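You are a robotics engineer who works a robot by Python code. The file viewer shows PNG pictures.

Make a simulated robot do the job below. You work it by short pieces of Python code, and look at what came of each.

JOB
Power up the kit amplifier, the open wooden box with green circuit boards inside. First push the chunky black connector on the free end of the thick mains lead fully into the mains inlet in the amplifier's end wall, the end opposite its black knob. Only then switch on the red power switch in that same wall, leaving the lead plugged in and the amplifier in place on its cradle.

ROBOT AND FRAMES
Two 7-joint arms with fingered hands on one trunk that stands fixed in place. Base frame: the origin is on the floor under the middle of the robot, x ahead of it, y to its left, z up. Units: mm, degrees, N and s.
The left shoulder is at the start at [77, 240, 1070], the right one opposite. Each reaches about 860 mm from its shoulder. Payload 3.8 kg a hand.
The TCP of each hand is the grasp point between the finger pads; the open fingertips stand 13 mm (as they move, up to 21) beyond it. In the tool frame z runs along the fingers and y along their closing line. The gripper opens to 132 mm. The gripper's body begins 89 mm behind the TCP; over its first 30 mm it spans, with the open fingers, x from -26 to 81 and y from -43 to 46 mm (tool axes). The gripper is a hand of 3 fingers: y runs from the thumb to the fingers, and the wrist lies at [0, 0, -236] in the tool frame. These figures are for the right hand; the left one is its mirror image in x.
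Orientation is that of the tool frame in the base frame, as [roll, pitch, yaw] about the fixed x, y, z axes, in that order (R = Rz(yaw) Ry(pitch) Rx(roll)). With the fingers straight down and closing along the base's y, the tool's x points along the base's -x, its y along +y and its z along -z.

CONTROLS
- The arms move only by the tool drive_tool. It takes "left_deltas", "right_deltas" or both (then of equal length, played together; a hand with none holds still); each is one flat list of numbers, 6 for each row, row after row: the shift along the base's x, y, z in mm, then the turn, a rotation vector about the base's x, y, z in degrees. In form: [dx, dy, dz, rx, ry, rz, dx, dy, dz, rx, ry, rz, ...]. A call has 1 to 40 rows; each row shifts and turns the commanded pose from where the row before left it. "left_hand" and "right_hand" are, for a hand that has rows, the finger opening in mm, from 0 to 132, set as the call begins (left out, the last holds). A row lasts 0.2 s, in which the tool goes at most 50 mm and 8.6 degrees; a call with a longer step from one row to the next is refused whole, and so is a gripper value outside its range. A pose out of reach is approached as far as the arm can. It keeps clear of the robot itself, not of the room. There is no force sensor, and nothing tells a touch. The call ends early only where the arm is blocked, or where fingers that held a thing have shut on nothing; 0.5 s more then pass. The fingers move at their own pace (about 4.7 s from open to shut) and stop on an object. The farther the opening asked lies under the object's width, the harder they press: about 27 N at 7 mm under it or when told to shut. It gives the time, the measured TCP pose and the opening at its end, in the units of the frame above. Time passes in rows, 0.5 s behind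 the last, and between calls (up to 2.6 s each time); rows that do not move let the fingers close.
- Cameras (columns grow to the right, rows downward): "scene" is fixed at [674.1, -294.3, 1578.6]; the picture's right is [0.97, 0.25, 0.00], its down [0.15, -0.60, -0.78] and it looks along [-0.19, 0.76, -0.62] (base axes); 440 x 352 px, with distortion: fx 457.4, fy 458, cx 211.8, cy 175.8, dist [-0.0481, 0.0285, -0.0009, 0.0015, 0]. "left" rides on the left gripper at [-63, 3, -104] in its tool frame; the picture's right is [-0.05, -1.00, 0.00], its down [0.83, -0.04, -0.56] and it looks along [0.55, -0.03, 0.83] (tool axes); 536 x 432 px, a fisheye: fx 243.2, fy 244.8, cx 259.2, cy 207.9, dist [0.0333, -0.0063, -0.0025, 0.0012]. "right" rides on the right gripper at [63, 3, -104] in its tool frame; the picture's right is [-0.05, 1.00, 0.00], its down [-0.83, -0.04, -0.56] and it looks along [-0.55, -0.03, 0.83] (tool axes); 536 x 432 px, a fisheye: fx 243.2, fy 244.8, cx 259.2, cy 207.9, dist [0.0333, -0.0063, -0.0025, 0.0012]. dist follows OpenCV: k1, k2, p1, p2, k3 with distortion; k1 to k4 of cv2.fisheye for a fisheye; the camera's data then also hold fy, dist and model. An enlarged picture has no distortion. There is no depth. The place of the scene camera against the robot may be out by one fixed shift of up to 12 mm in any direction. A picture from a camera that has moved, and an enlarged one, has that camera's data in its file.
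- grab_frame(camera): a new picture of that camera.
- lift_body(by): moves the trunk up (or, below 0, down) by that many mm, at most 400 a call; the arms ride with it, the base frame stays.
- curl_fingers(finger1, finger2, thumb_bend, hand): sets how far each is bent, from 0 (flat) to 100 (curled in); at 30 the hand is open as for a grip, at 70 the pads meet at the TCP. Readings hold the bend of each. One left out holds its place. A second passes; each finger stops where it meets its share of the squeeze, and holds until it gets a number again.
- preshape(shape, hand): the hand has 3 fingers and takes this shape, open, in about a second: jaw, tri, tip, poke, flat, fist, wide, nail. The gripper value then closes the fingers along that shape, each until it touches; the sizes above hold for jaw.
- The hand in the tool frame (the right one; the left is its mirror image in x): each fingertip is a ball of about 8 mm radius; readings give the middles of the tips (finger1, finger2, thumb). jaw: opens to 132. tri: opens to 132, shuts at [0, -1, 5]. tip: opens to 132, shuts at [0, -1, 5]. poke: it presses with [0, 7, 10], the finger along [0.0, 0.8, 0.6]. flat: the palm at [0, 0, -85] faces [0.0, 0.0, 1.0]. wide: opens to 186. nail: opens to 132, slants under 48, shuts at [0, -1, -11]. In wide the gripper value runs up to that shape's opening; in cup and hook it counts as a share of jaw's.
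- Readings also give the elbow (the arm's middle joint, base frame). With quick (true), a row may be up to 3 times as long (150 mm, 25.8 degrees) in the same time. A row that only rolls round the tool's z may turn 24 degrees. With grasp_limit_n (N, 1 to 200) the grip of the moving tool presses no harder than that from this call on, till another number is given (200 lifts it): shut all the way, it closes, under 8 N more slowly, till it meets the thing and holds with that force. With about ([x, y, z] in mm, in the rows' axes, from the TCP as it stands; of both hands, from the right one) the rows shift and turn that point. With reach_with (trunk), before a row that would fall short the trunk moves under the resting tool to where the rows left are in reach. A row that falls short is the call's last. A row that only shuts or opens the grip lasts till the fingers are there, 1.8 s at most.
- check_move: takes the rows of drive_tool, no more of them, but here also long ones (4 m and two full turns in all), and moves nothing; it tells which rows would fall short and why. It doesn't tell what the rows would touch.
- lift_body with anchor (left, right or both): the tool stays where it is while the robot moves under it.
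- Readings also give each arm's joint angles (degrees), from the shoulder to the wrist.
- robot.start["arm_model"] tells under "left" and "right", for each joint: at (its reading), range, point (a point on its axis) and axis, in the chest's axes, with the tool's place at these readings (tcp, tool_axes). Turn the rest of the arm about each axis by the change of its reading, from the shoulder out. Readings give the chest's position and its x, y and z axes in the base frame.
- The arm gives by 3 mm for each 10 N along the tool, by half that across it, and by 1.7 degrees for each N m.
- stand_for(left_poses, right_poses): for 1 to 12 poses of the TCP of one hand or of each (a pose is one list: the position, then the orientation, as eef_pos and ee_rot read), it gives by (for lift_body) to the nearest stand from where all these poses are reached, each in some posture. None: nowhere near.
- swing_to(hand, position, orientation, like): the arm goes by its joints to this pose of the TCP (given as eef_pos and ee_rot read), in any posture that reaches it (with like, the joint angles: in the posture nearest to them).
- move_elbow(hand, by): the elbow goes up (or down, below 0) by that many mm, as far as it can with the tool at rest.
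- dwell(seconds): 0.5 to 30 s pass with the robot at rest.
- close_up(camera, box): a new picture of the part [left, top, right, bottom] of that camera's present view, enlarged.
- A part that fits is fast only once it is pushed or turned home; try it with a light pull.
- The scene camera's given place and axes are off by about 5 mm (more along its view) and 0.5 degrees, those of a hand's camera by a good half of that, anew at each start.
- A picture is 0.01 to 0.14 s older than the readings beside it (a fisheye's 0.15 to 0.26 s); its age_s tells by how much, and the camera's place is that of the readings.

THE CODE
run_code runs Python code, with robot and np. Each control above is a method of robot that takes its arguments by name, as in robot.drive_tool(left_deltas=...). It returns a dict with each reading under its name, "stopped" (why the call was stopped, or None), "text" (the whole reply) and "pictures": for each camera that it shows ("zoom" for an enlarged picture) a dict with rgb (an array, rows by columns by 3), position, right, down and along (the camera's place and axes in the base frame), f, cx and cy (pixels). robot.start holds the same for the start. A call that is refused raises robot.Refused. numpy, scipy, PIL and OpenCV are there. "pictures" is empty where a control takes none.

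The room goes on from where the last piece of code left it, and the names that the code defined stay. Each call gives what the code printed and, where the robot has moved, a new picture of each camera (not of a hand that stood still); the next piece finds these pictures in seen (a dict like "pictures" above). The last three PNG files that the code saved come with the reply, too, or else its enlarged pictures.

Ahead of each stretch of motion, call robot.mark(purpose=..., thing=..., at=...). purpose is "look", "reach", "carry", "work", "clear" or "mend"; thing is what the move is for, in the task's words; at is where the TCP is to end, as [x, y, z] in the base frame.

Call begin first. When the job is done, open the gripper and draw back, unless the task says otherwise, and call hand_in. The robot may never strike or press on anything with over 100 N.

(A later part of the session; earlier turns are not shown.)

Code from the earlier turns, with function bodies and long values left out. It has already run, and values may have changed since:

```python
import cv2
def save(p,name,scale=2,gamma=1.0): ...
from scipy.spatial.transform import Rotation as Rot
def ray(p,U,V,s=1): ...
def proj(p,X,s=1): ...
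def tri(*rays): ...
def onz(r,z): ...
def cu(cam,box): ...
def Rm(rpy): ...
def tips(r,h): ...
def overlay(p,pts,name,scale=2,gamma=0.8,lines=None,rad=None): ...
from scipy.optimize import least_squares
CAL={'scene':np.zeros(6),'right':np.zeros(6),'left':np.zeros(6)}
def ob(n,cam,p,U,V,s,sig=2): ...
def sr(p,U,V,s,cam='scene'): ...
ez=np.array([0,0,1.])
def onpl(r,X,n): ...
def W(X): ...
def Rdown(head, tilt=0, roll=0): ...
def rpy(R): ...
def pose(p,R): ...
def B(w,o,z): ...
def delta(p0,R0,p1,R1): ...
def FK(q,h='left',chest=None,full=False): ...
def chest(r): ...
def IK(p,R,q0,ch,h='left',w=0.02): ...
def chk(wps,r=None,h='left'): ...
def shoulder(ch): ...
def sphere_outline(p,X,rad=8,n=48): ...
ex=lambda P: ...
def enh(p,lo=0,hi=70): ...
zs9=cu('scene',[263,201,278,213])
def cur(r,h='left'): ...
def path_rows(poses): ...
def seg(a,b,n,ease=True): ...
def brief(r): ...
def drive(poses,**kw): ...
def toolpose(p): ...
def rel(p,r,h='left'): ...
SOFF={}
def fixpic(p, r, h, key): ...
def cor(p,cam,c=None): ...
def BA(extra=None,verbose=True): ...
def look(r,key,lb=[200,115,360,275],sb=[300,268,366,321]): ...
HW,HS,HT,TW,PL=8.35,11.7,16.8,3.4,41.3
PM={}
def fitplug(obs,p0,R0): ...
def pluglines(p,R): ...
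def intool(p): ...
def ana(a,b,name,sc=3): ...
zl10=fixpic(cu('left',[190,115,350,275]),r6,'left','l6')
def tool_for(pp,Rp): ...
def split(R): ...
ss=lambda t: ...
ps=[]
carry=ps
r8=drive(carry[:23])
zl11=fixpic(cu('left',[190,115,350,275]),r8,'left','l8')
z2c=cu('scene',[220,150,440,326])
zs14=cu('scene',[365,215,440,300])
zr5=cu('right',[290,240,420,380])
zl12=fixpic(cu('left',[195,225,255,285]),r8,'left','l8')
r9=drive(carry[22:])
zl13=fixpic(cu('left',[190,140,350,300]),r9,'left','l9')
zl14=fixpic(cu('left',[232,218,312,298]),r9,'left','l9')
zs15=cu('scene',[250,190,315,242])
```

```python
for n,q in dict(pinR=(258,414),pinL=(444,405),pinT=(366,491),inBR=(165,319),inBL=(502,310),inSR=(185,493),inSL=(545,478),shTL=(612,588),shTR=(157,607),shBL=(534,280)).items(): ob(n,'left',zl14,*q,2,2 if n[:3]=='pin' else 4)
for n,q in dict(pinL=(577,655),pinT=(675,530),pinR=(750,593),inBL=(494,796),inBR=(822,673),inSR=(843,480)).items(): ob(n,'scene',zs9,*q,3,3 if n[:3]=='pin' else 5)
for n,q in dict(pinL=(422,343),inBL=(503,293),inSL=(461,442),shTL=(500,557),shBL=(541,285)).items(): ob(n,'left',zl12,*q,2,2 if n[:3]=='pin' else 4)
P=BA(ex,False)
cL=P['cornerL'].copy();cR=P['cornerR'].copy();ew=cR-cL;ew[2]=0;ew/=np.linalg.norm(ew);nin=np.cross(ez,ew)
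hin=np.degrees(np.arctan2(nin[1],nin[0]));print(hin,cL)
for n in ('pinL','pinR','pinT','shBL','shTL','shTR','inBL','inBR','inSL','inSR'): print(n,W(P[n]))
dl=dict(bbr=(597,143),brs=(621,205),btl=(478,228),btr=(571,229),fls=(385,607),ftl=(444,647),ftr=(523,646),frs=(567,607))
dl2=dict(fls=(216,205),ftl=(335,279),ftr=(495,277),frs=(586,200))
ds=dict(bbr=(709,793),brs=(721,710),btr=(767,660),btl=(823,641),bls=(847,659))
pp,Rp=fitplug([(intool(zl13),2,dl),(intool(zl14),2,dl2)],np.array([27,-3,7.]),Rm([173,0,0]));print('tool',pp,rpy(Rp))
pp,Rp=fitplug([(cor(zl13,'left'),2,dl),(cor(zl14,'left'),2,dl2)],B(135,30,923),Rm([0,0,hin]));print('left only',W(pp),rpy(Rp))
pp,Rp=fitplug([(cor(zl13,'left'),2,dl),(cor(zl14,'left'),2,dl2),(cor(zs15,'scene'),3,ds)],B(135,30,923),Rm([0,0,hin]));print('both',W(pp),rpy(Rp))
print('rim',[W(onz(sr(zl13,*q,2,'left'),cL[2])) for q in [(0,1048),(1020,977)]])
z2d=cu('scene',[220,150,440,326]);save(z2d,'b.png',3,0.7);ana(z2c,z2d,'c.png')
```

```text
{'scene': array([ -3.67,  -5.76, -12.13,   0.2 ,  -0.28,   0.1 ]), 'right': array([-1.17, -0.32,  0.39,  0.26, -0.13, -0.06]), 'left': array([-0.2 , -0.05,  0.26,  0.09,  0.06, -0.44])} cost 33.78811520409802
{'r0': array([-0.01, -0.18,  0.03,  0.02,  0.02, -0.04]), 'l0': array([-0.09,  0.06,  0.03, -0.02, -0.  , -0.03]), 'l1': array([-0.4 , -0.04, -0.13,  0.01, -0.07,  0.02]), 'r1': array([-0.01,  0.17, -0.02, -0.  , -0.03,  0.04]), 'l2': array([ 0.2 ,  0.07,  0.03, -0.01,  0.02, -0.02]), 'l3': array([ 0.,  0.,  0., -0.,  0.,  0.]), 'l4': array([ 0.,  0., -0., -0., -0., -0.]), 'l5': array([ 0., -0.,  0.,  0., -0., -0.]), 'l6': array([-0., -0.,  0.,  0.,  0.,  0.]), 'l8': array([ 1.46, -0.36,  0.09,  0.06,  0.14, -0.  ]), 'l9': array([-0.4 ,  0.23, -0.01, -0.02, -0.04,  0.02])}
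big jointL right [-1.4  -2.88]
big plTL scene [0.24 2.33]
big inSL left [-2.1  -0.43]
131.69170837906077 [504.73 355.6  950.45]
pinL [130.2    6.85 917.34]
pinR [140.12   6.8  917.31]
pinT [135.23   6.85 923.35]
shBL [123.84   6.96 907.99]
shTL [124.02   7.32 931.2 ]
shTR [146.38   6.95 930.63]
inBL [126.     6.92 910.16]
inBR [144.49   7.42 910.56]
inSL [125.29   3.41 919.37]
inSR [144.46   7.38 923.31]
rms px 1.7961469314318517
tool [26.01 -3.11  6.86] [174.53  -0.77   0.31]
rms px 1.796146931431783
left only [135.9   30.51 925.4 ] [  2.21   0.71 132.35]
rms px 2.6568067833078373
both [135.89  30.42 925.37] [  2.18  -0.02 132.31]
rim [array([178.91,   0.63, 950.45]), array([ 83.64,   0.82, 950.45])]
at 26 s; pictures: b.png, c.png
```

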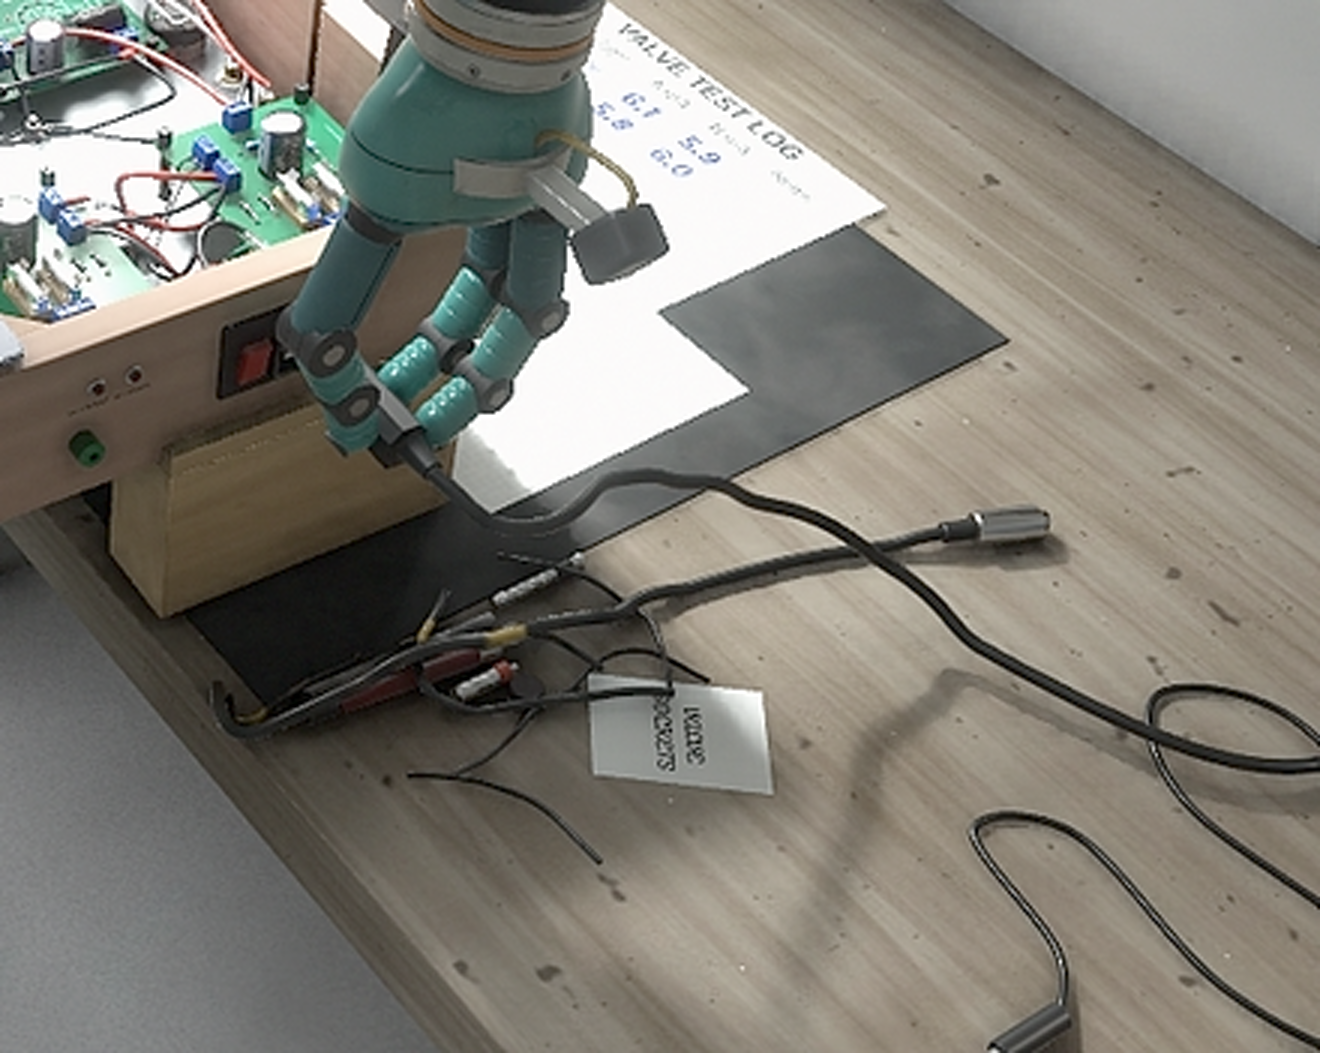

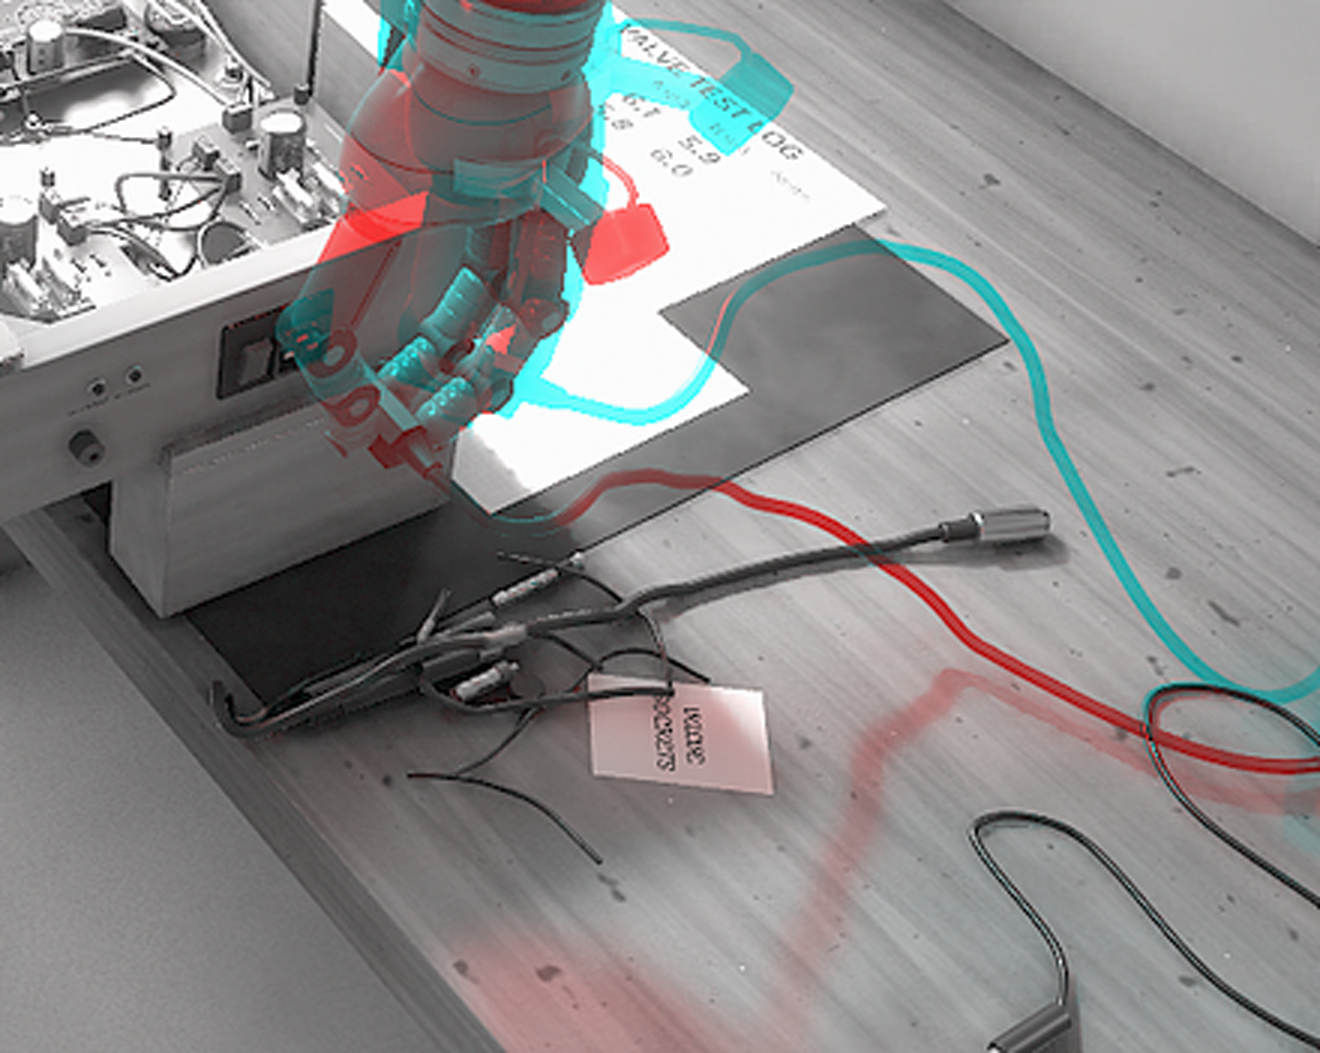

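```python
def move_plug(r,pp,Rp,pt,Rt,n,ease=True):
    p,R=cur(r);D=Rt@Rp.T
    return seg((p,R),(pt+D@(p-pp),D@R),n,ease)
Rin=Rm([0,0,hin])
ps=move_plug(r9,pp,Rm([2.1,0.3,132.3]),B(135.2,10.5,919.7),Rin,6)
print(robot.check_move(left_deltas=path_rows(ps).ravel().tolist())['text'])
r10=drive(ps);print(ps[-1][0],rpy(ps[-1][1]))
zl15=fixpic(cu('left',[190,140,350,300]),r10,'left','l10');save(zl15,'a.png',2,0.55)
zl16=fixpic(cu('left',[232,208,312,288]),r10,'left','l10');save(zl16,'b.png',2,0.55)
zs16=cu('scene',[250,190,315,242]);save(zs16,'c.png',3,0.55)
```

```text
every row is in reach
left fingertips at the last pose, as now bent (base frame): [[648.0, 417.0, 920.0], [633.0, 435.0, 921.0], [620.0, 408.0, 922.0]]
t 27.7 stopped None
  left_eef_pos [633.7, 418.8, 926.1]
  left_ee_rot [-174.0, -0.4, 132.2]
  left_opening 15.0
  left_shape fingers
  left_bend [69.0, 69.0, 67.0]
  left_fingertips [[-11.4, 10.4, 4.7], [11.5, 11.3, 3.4], [0.2, -17.1, 5.4]]
  left_joint angles [111.7, 63.8, -65.8, 39.5, -88.7, 104.9, -135.7]
  chest position [44.4, -0.7, 1064.9]
[632.4  419.44 925.49] [-174.4    -0.39  132.01]
at 28 s; pictures: scene, left, a.png, b.png, c.png
```

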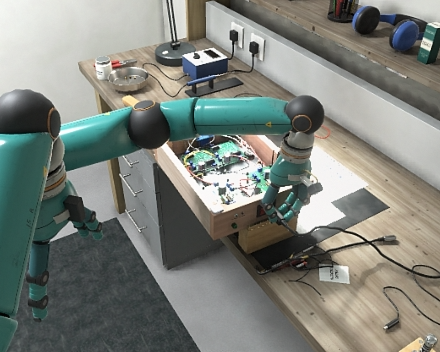

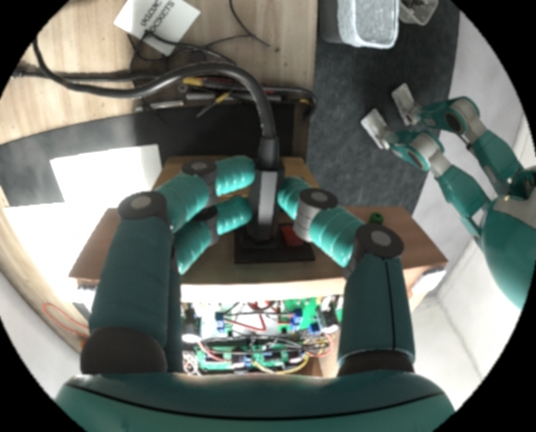

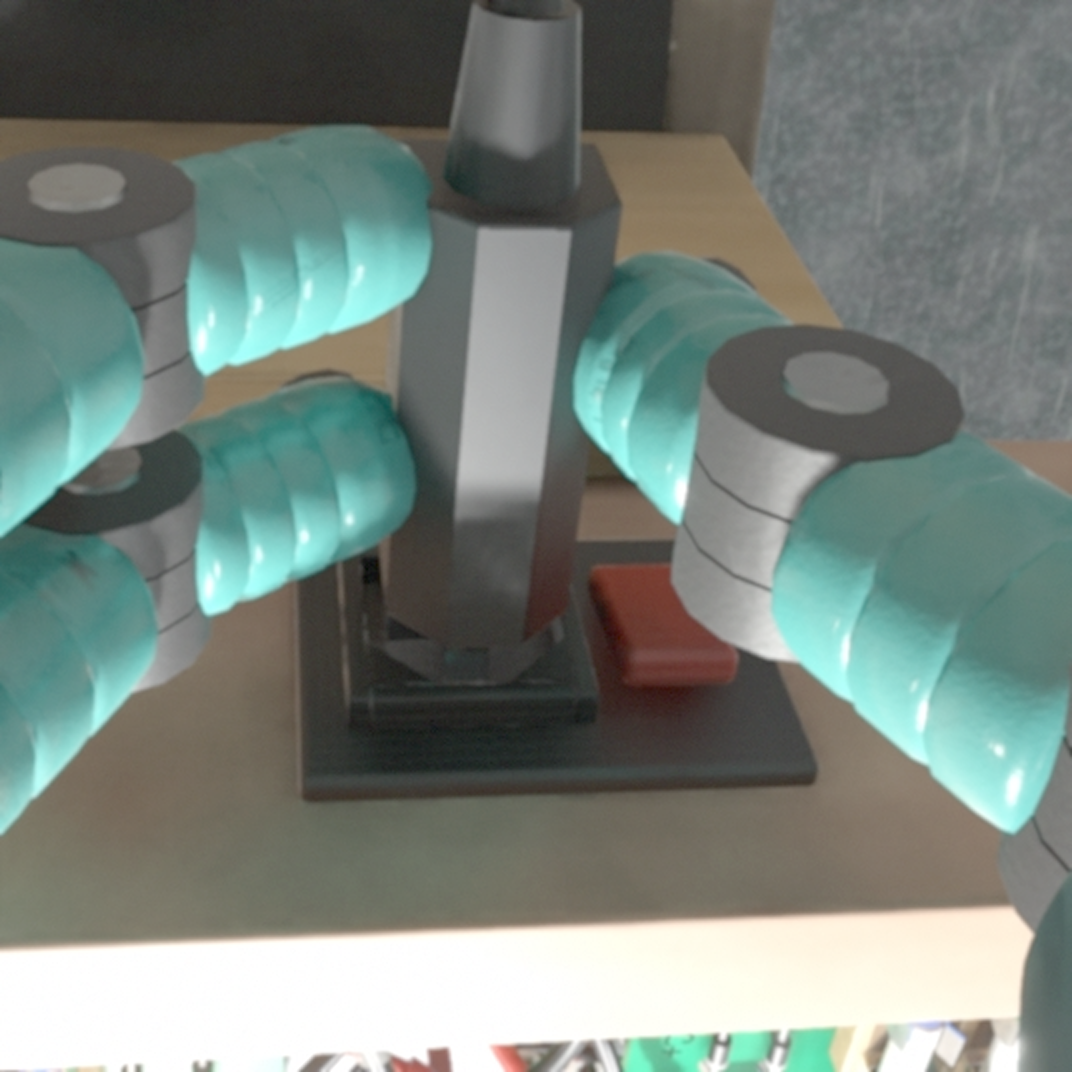

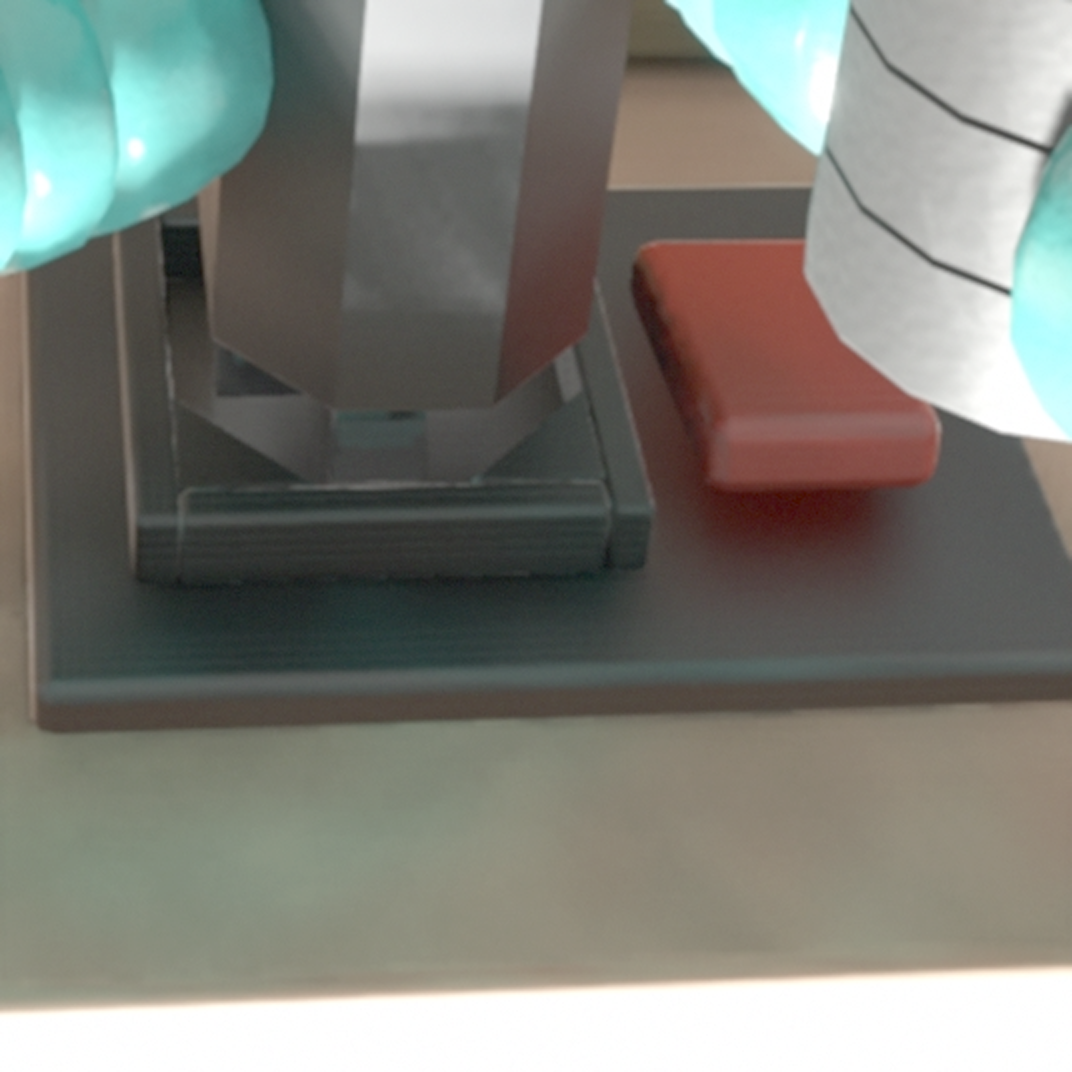

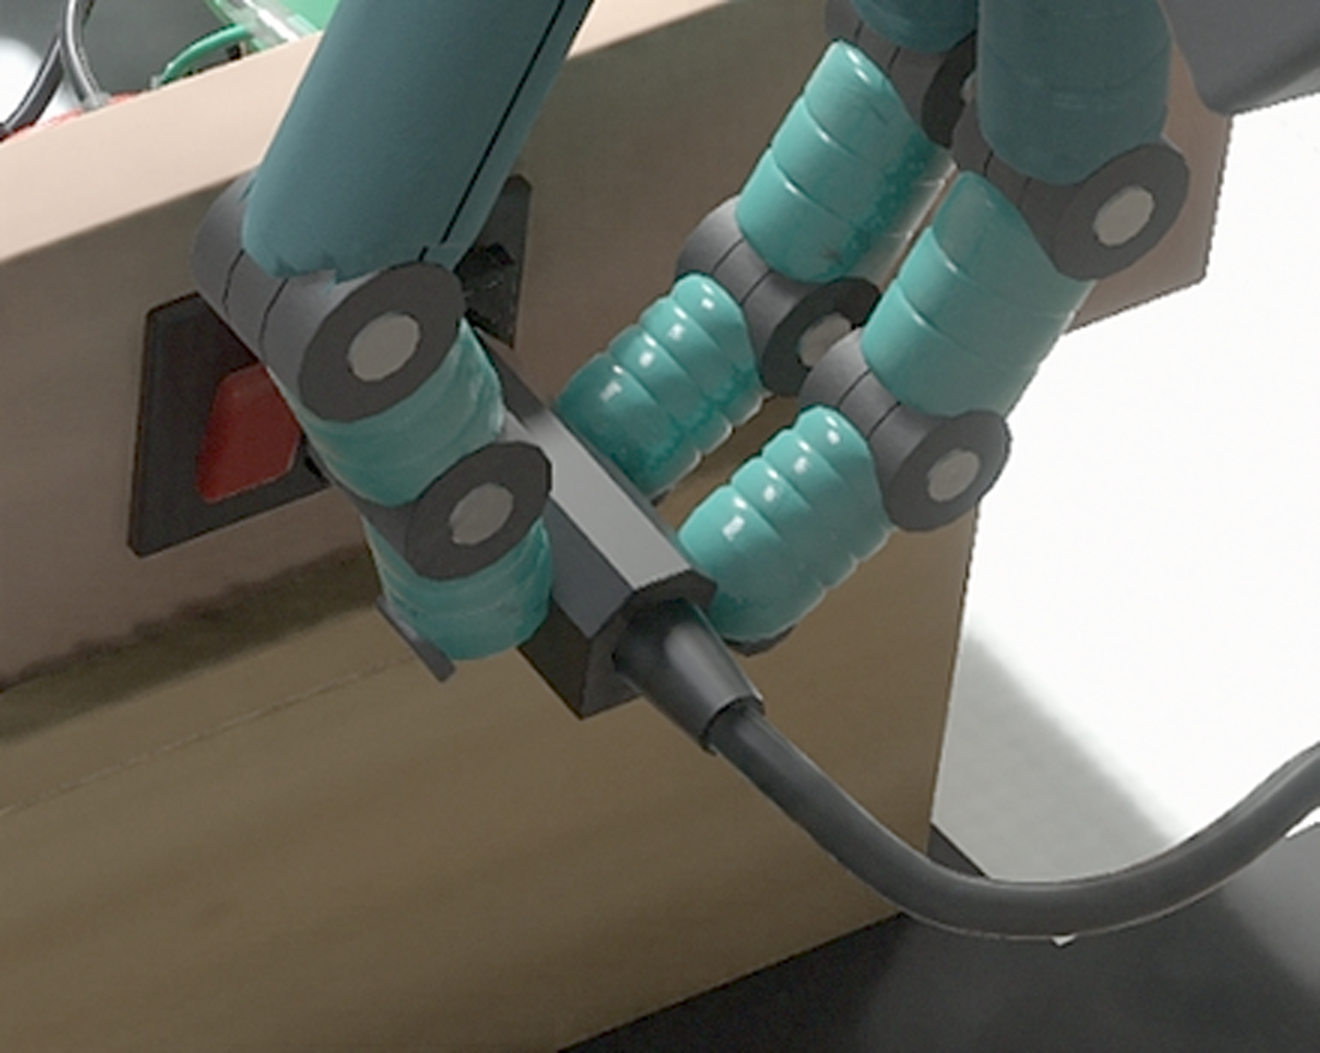

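```python
IM={n:onpl(sr(zl14,*q,2,'left'),cL-7.1*nin,nin) for n,q in dict(inBR=(165,319),inBL=(502,310),inSR=(185,493),inSL=(545,478),inTR=(312,568),inTL=(455,563),shTL=(612,588),shTR=(157,607)).items()}
IM.update({n:onpl(sr(zl13,*q,2,'left'),cL-0.7*nin,nin) for n,q in dict(wTR=(318,899),wTL=(770,873)).items()})
for n in IM: print(n,W(IM[n]))
def joint(key,inobs,plobs,sobs,p0):
    def f(x):
        R=Rot.from_rotvec(x[3:6]).as_matrix()@Rin;c=CAL['left']+x[6:]
        r=[x[6:]/np.array([.7,.7,.7,.12,.12,.12])]
        for p,d in inobs:
            cp=cor(p,'left',c);r+=[(proj(cp,IM[n],2)[0]-q)/3 for n,q in d.items()]
        for p,d in plobs:
            cp=cor(p,'left',c);r+=[(proj(cp,R@PM[n]+p0+x[:3],2)[0]-q)/2 for n,q in d.items()]
        for p,d in sobs:
            cp=cor(p,'scene');r+=[(proj(cp,R@PM[n]+p0+x[:3],3)[0]-q)/2 for n,q in d.items()]
        return np.concatenate(r)
    so=least_squares(f,np.zeros(12));x=so.x;SOFF[key]=x[6:]
    print('rms',np.sqrt(np.mean(so.fun**2)),x[6:]);return p0+x[:3],Rot.from_rotvec(x[3:6]).as_matrix()@Rin
ds=dict(bbr=(581,717),brs=(591,637),btr=(636,589),btl=(692,569),bls=(716,587))
pp,Rp=joint('l10',[(zl16,dict(inBR=(161,225),inSR=(174,400),inSL=(588,392),inTR=(309,483),inTL=(476,480),shTL=(653,506),shTR=(137,520))),(zl15,dict(wTR=(304,799),wTL=(812,783)))],[(zl15,dl),(zl16,dict(fls=(213,337),ftl=(333,411),ftr=(495,408),frs=(587,332)))],[(zs16,ds)],B(135,11,920))
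print(W(pp),rpy(Rp))
overlay(cor(zl16,'left'),list(IM.values()),'a.png',2,0.55,lines=pluglines(pp,Rp)+pluglines(pp+nin*(W(pp)[1]-7.1),Rp)[:1])
```

```text
inBR [144.45   7.1  910.19]
inBL [125.99   7.1  910.37]
inSR [144.44   7.1  923.17]
inSL [125.92   7.1  923.16]
inTR [138.62   7.1  928.61]
inTL [131.49   7.1  928.71]
shTL [123.95   7.1  930.83]
shTR [146.42   7.1  930.67]
wTR [150.5    0.7  936.29]
wTL [104.36   0.7  936.2 ]
rms 1.0256158675555818 [ 0.1   0.29 -0.   -0.09  0.01  0.01]
[134.42  10.86 919.84] [  0.62  -0.39 131.87]
at 28 s; pictures: a.png
```

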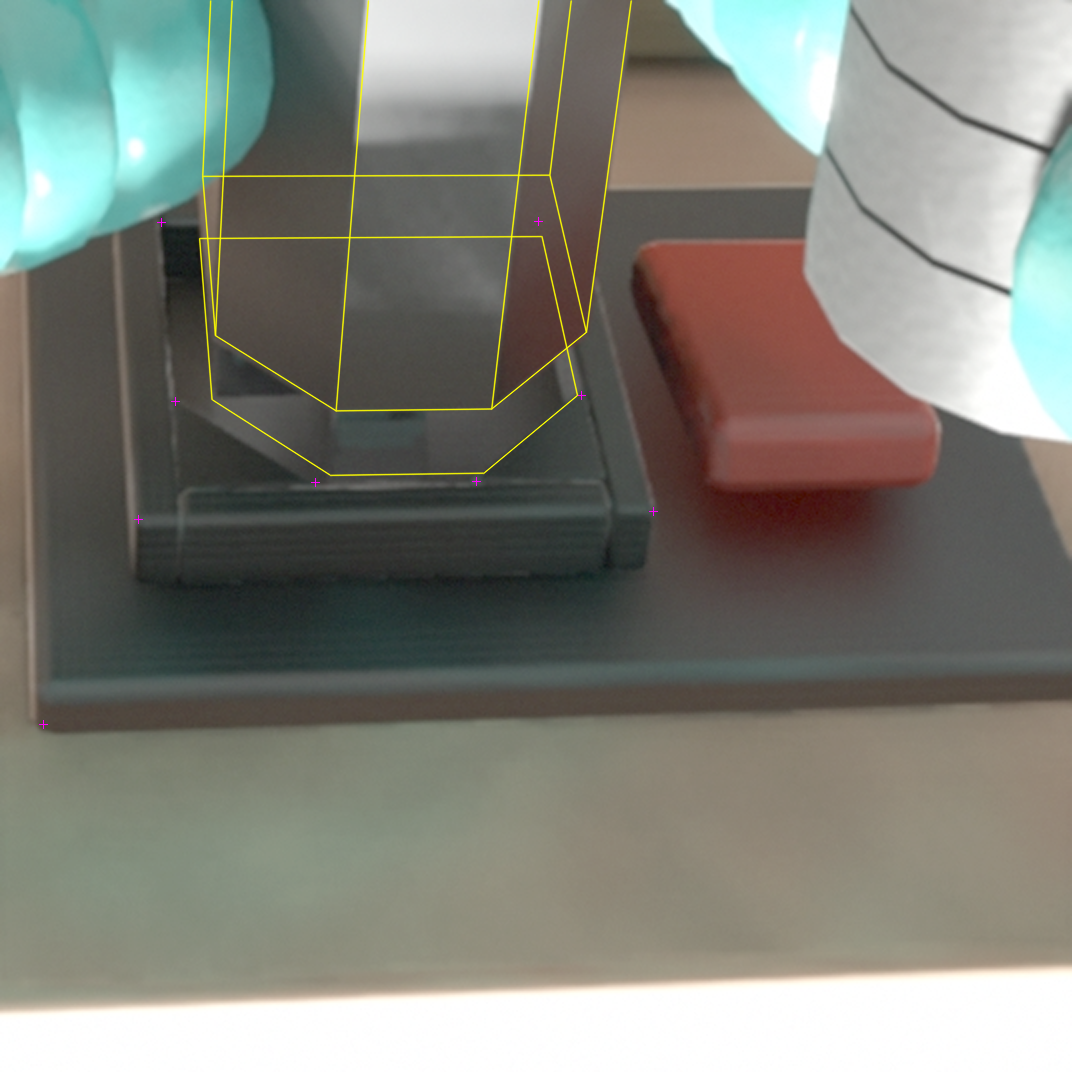

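```python
robot.mark(purpose='work',thing='black mains connector into the mains inlet',at=[626,428,925])
p,R=cur(r10)
a=move_plug(r10,pp,Rp,B(135.2,9,919.45),Rin,2,False)
b=seg(a[-1],(a[-1][0]+nin*5.5,a[-1][1]),4,False)
r11=drive(a+b[1:]);print(b[-1][0],rpy(b[-1][1]))
def look2(r,key):
    a=fixpic(cu('left',[190,140,350,300]),r,'left',key);save(a,'a.png',2,0.55)
    b=fixpic(cu('left',[232,208,312,288]),r,'left',key);save(b,'b.png',2,0.55)
    c=cu('scene',[250,190,315,242]);save(c,'c.png',3,0.55);return a,b,c
zl17,zl18,zs17=look2(r11,'l11');print(W(cur(r10)[0]),W(cur(r11)[0]))
```

```text
t 29.2 stopped None
  left_eef_pos [628.7, 424.0, 925.1]
  left_ee_rot [-174.9, 0.1, 131.7]
  left_opening 15.0
  left_shape fingers
  left_bend [69.0, 69.0, 67.0]
  left_fingertips [[-11.4, 10.4, 4.7], [12.4, 10.8, 4.8], [0.2, -17.1, 5.4]]
  left_joint angles [110.5, 66.5, -65.2, 44.1, -88.2, 103.9, -134.4]
  chest position [44.5, -0.7, 1064.9]
[629.25 424.74 925.94] [-174.62   -0.    132.02]
[138.34  38.58 926.1 ] [138.07  31.37 925.1 ]
at 29 s; pictures: scene, left, a.png, b.png, c.png
```

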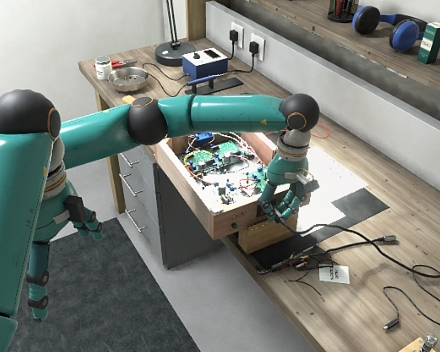

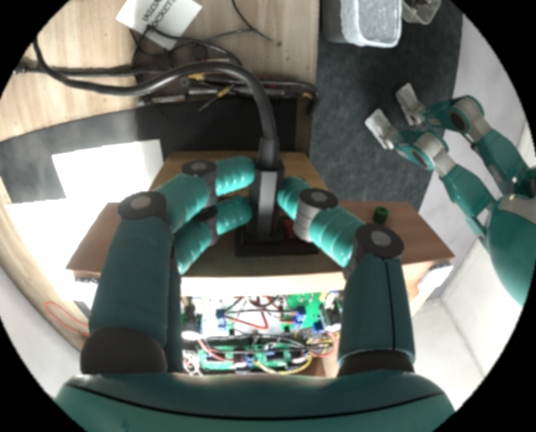

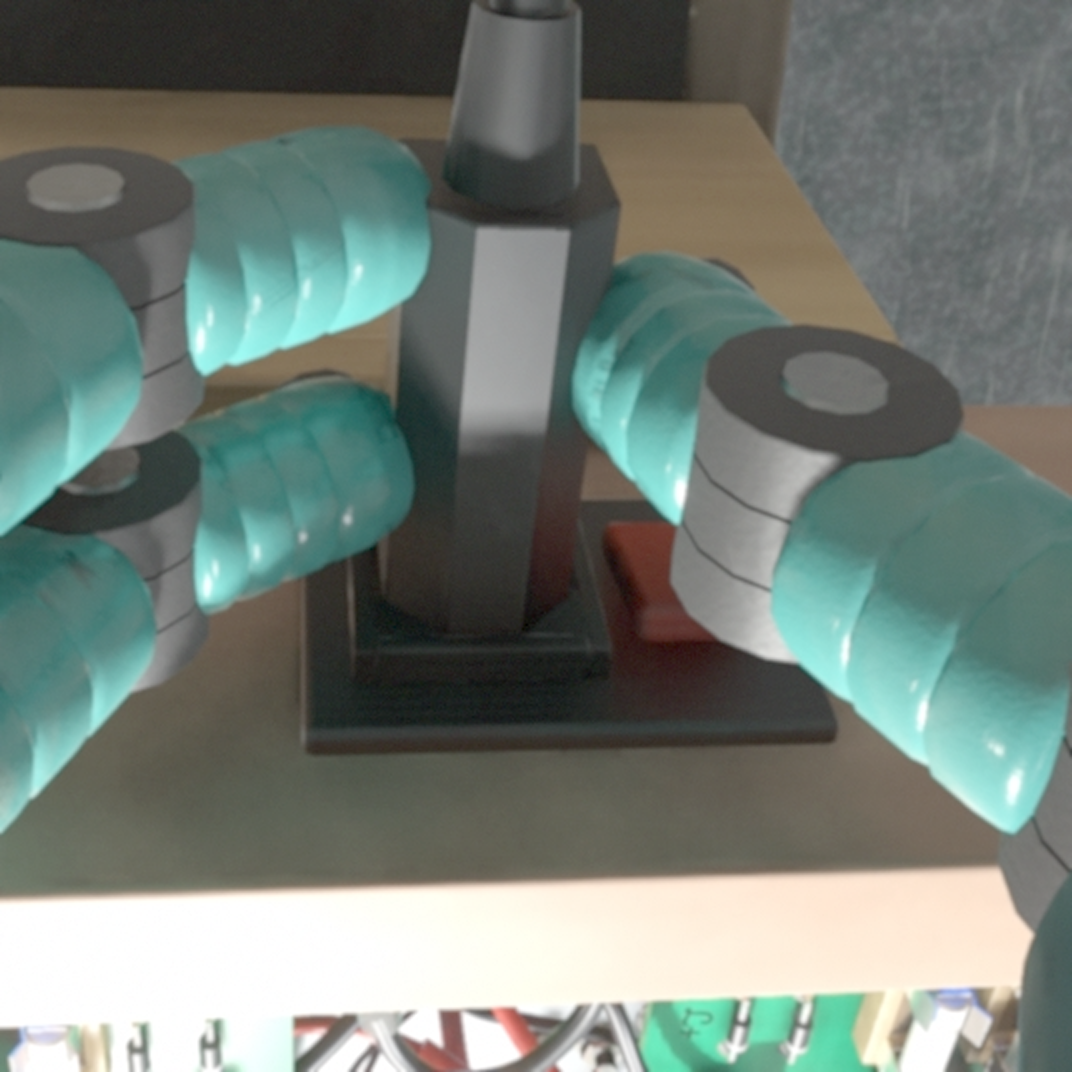

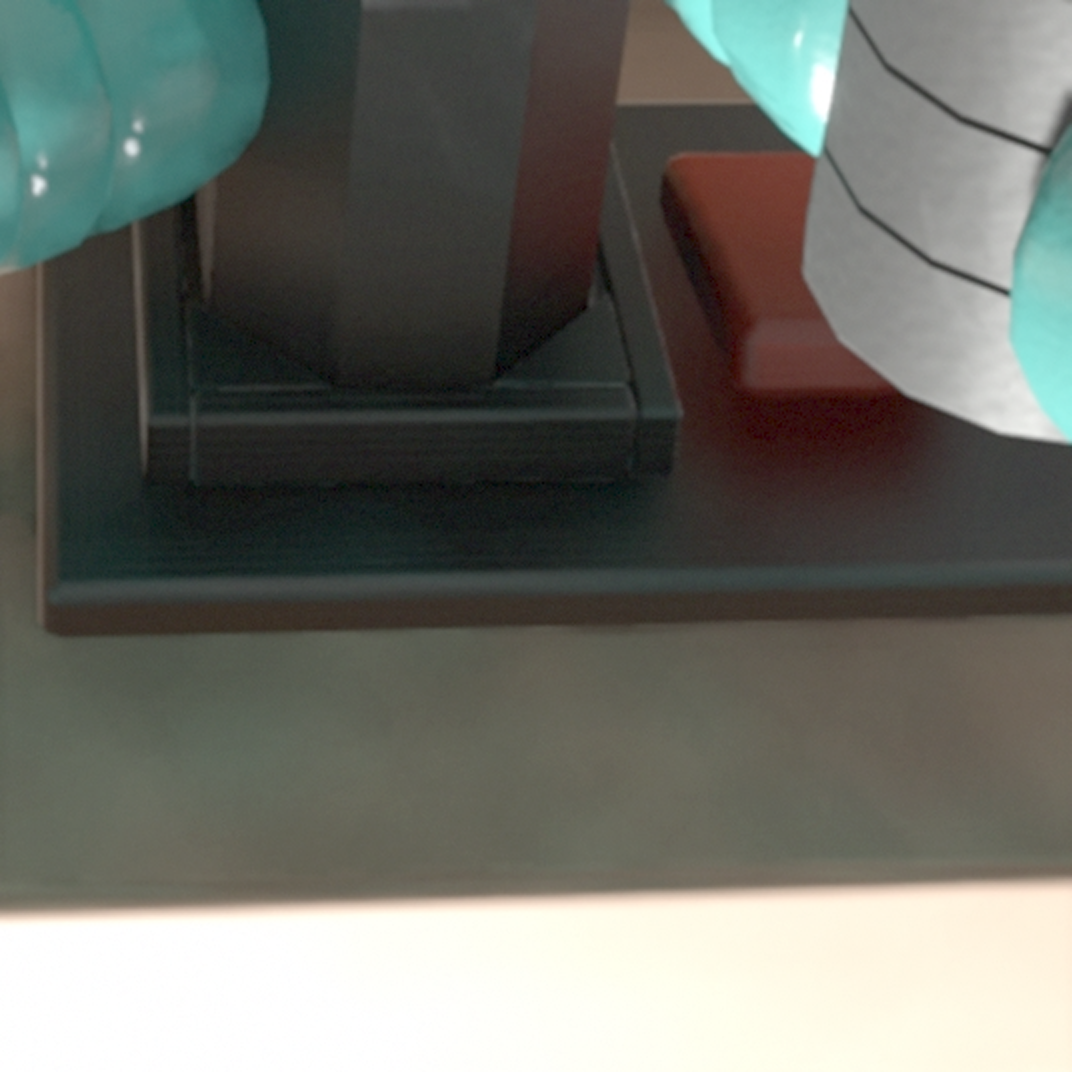

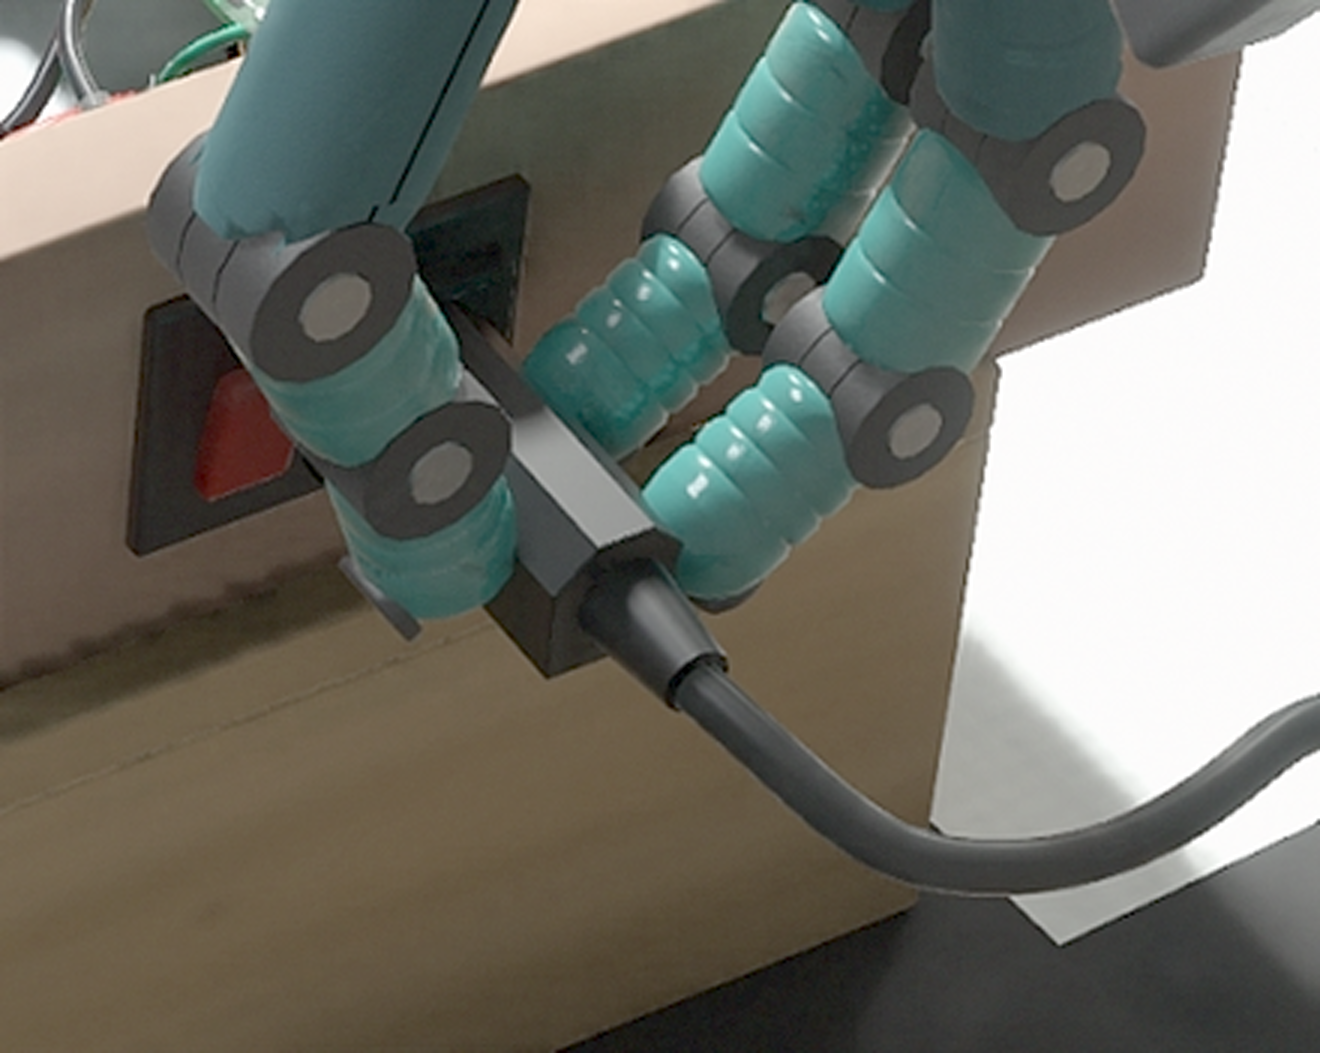

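```python
def shift(a,b,box):
    g=lambda p:(cv2.cvtColor(p['rgb'],cv2.COLOR_RGB2GRAY).astype(np.float32)/255)**0.6
    x0,y0,x1,y1=box;A=g(a)[y0:y1,x0:x1];Bm=g(b)
    res=cv2.matchTemplate(Bm,A,cv2.TM_CCOEFF_NORMED);_,mv,_,ml=cv2.minMaxLoc(res)
    Wm=np.array([[1,0,ml[0]],[0,1,ml[1]]],np.float32)
    try: mv,Wm=cv2.findTransformECC(A,Bm,Wm,cv2.MOTION_TRANSLATION,(3,50,1e-5),None,3)
    except Exception as e: pass
    return Wm[:,2]-[x0,y0],round(float(mv),2)
c=cor(zs17,'scene');J=np.array([(proj(c,B(135,0,920)+v)-proj(c,B(135,0,920)))[0] for v in (ew,nin,ez)]);print('px per mm (ew,nin,z)',J)
def boxshift(z):
    d,m=shift(zs15,z,(30,150,62,195));return np.linalg.solve(J[:2].T,d),m
print('box',boxshift(zs16),boxshift(zs17))
ds=dict(bbr=(550,676),brs=(555,597),btr=(599,548),btl=(656,527),bls=(681,544))
dl3=dict(bbr=(596,143),brs=(620,206),btl=(476,226),btr=(569,229))
pp,Rp=joint('l11',[(zl18,dict(shTL=(683,412),shTR=(147,423))),(zl17,dict(wTR=(307,754),wTL=(832,742)))],[(zl17,dl3)],[(zs17,ds)],B(135,5,920))
print(W(pp),rpy(Rp),W(pp-Rp[:,0]*PL))
for rr in (r10,r11): print(W(FK(rr['left_joint angles'],'left',chest(rr))[0]))
```

```text
px per mm (ew,nin,z) [[ 2.6  -0.96]
 [-1.68 -1.84]
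 [ 0.23 -2.29]]
box (array([ 0.03, -0.02]), 1.0) (array([-0.  ,  0.27]), 1.0)
rms 1.0900344360301095 [-0.48  0.82  0.95 -0.03 -0.03  0.07]
[134.34   4.3  920.14] [ -0.4   -0.65 132.31] [134.79  45.59 919.67]
[138.32  39.29 926.42]
[138.72  32.49 926.67]
at 29 s; pictures: none, as the robot has not moved
```

```python
def push(d,n,side=0,up=0):
    v=(nin*d+ew*side+ez*up)/n
    r=robot.drive_tool(left_deltas=(list(map(float,v))+[0,0,0])*n);brief(r)
    print('TCP',W(cur(r)[0]),'FK',W(FK(r['left_joint angles'],'left',chest(r))[0]));return r
def plugshift(z):
    d,m=shift(zs17,z,(176,174,228,222));return np.linalg.solve(J[1:].T,d),np.linalg.solve(J[:2].T,d),m
r12=push(3,3,0.4,-0.2)
zl19,zl20,zs18=look2(r12,'l12')
print('box',boxshift(zs18),'plug (nin,z),(ew,nin)',plugshift(zs18),'in hand',shift(zl17,zl19,(215,65,315,135)))
```

```text
t 30.2 stopped None
  left_eef_pos [628.7, 424.9, 925.1]
  left_ee_rot [-174.9, 0.2, 131.7]
  left_opening 14.9
  left_shape fingers
  left_bend [69.0, 69.0, 67.0]
  left_fingertips [[-11.6, 10.8, 5.6], [12.4, 10.8, 4.8], [0.2, -17.1, 5.4]]
  left_joint angles [110.3, 66.7, -65.1, 44.2, -88.1, 103.9, -134.4]
  chest position [44.8, -1.0, 1064.8]
TCP [138.67  30.7  925.1 ] FK [138.86  31.22 925.73]
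box (array([-0.01,  0.31]), 1.0) plug (nin,z),(ew,nin) (array([0.01, 0.63]), array([0.42, 0.57]), 1.0) in hand (array([-0.7 , -1.42]), 1.0)
at 30 s; pictures: scene, a.png, b.png, c.png
```

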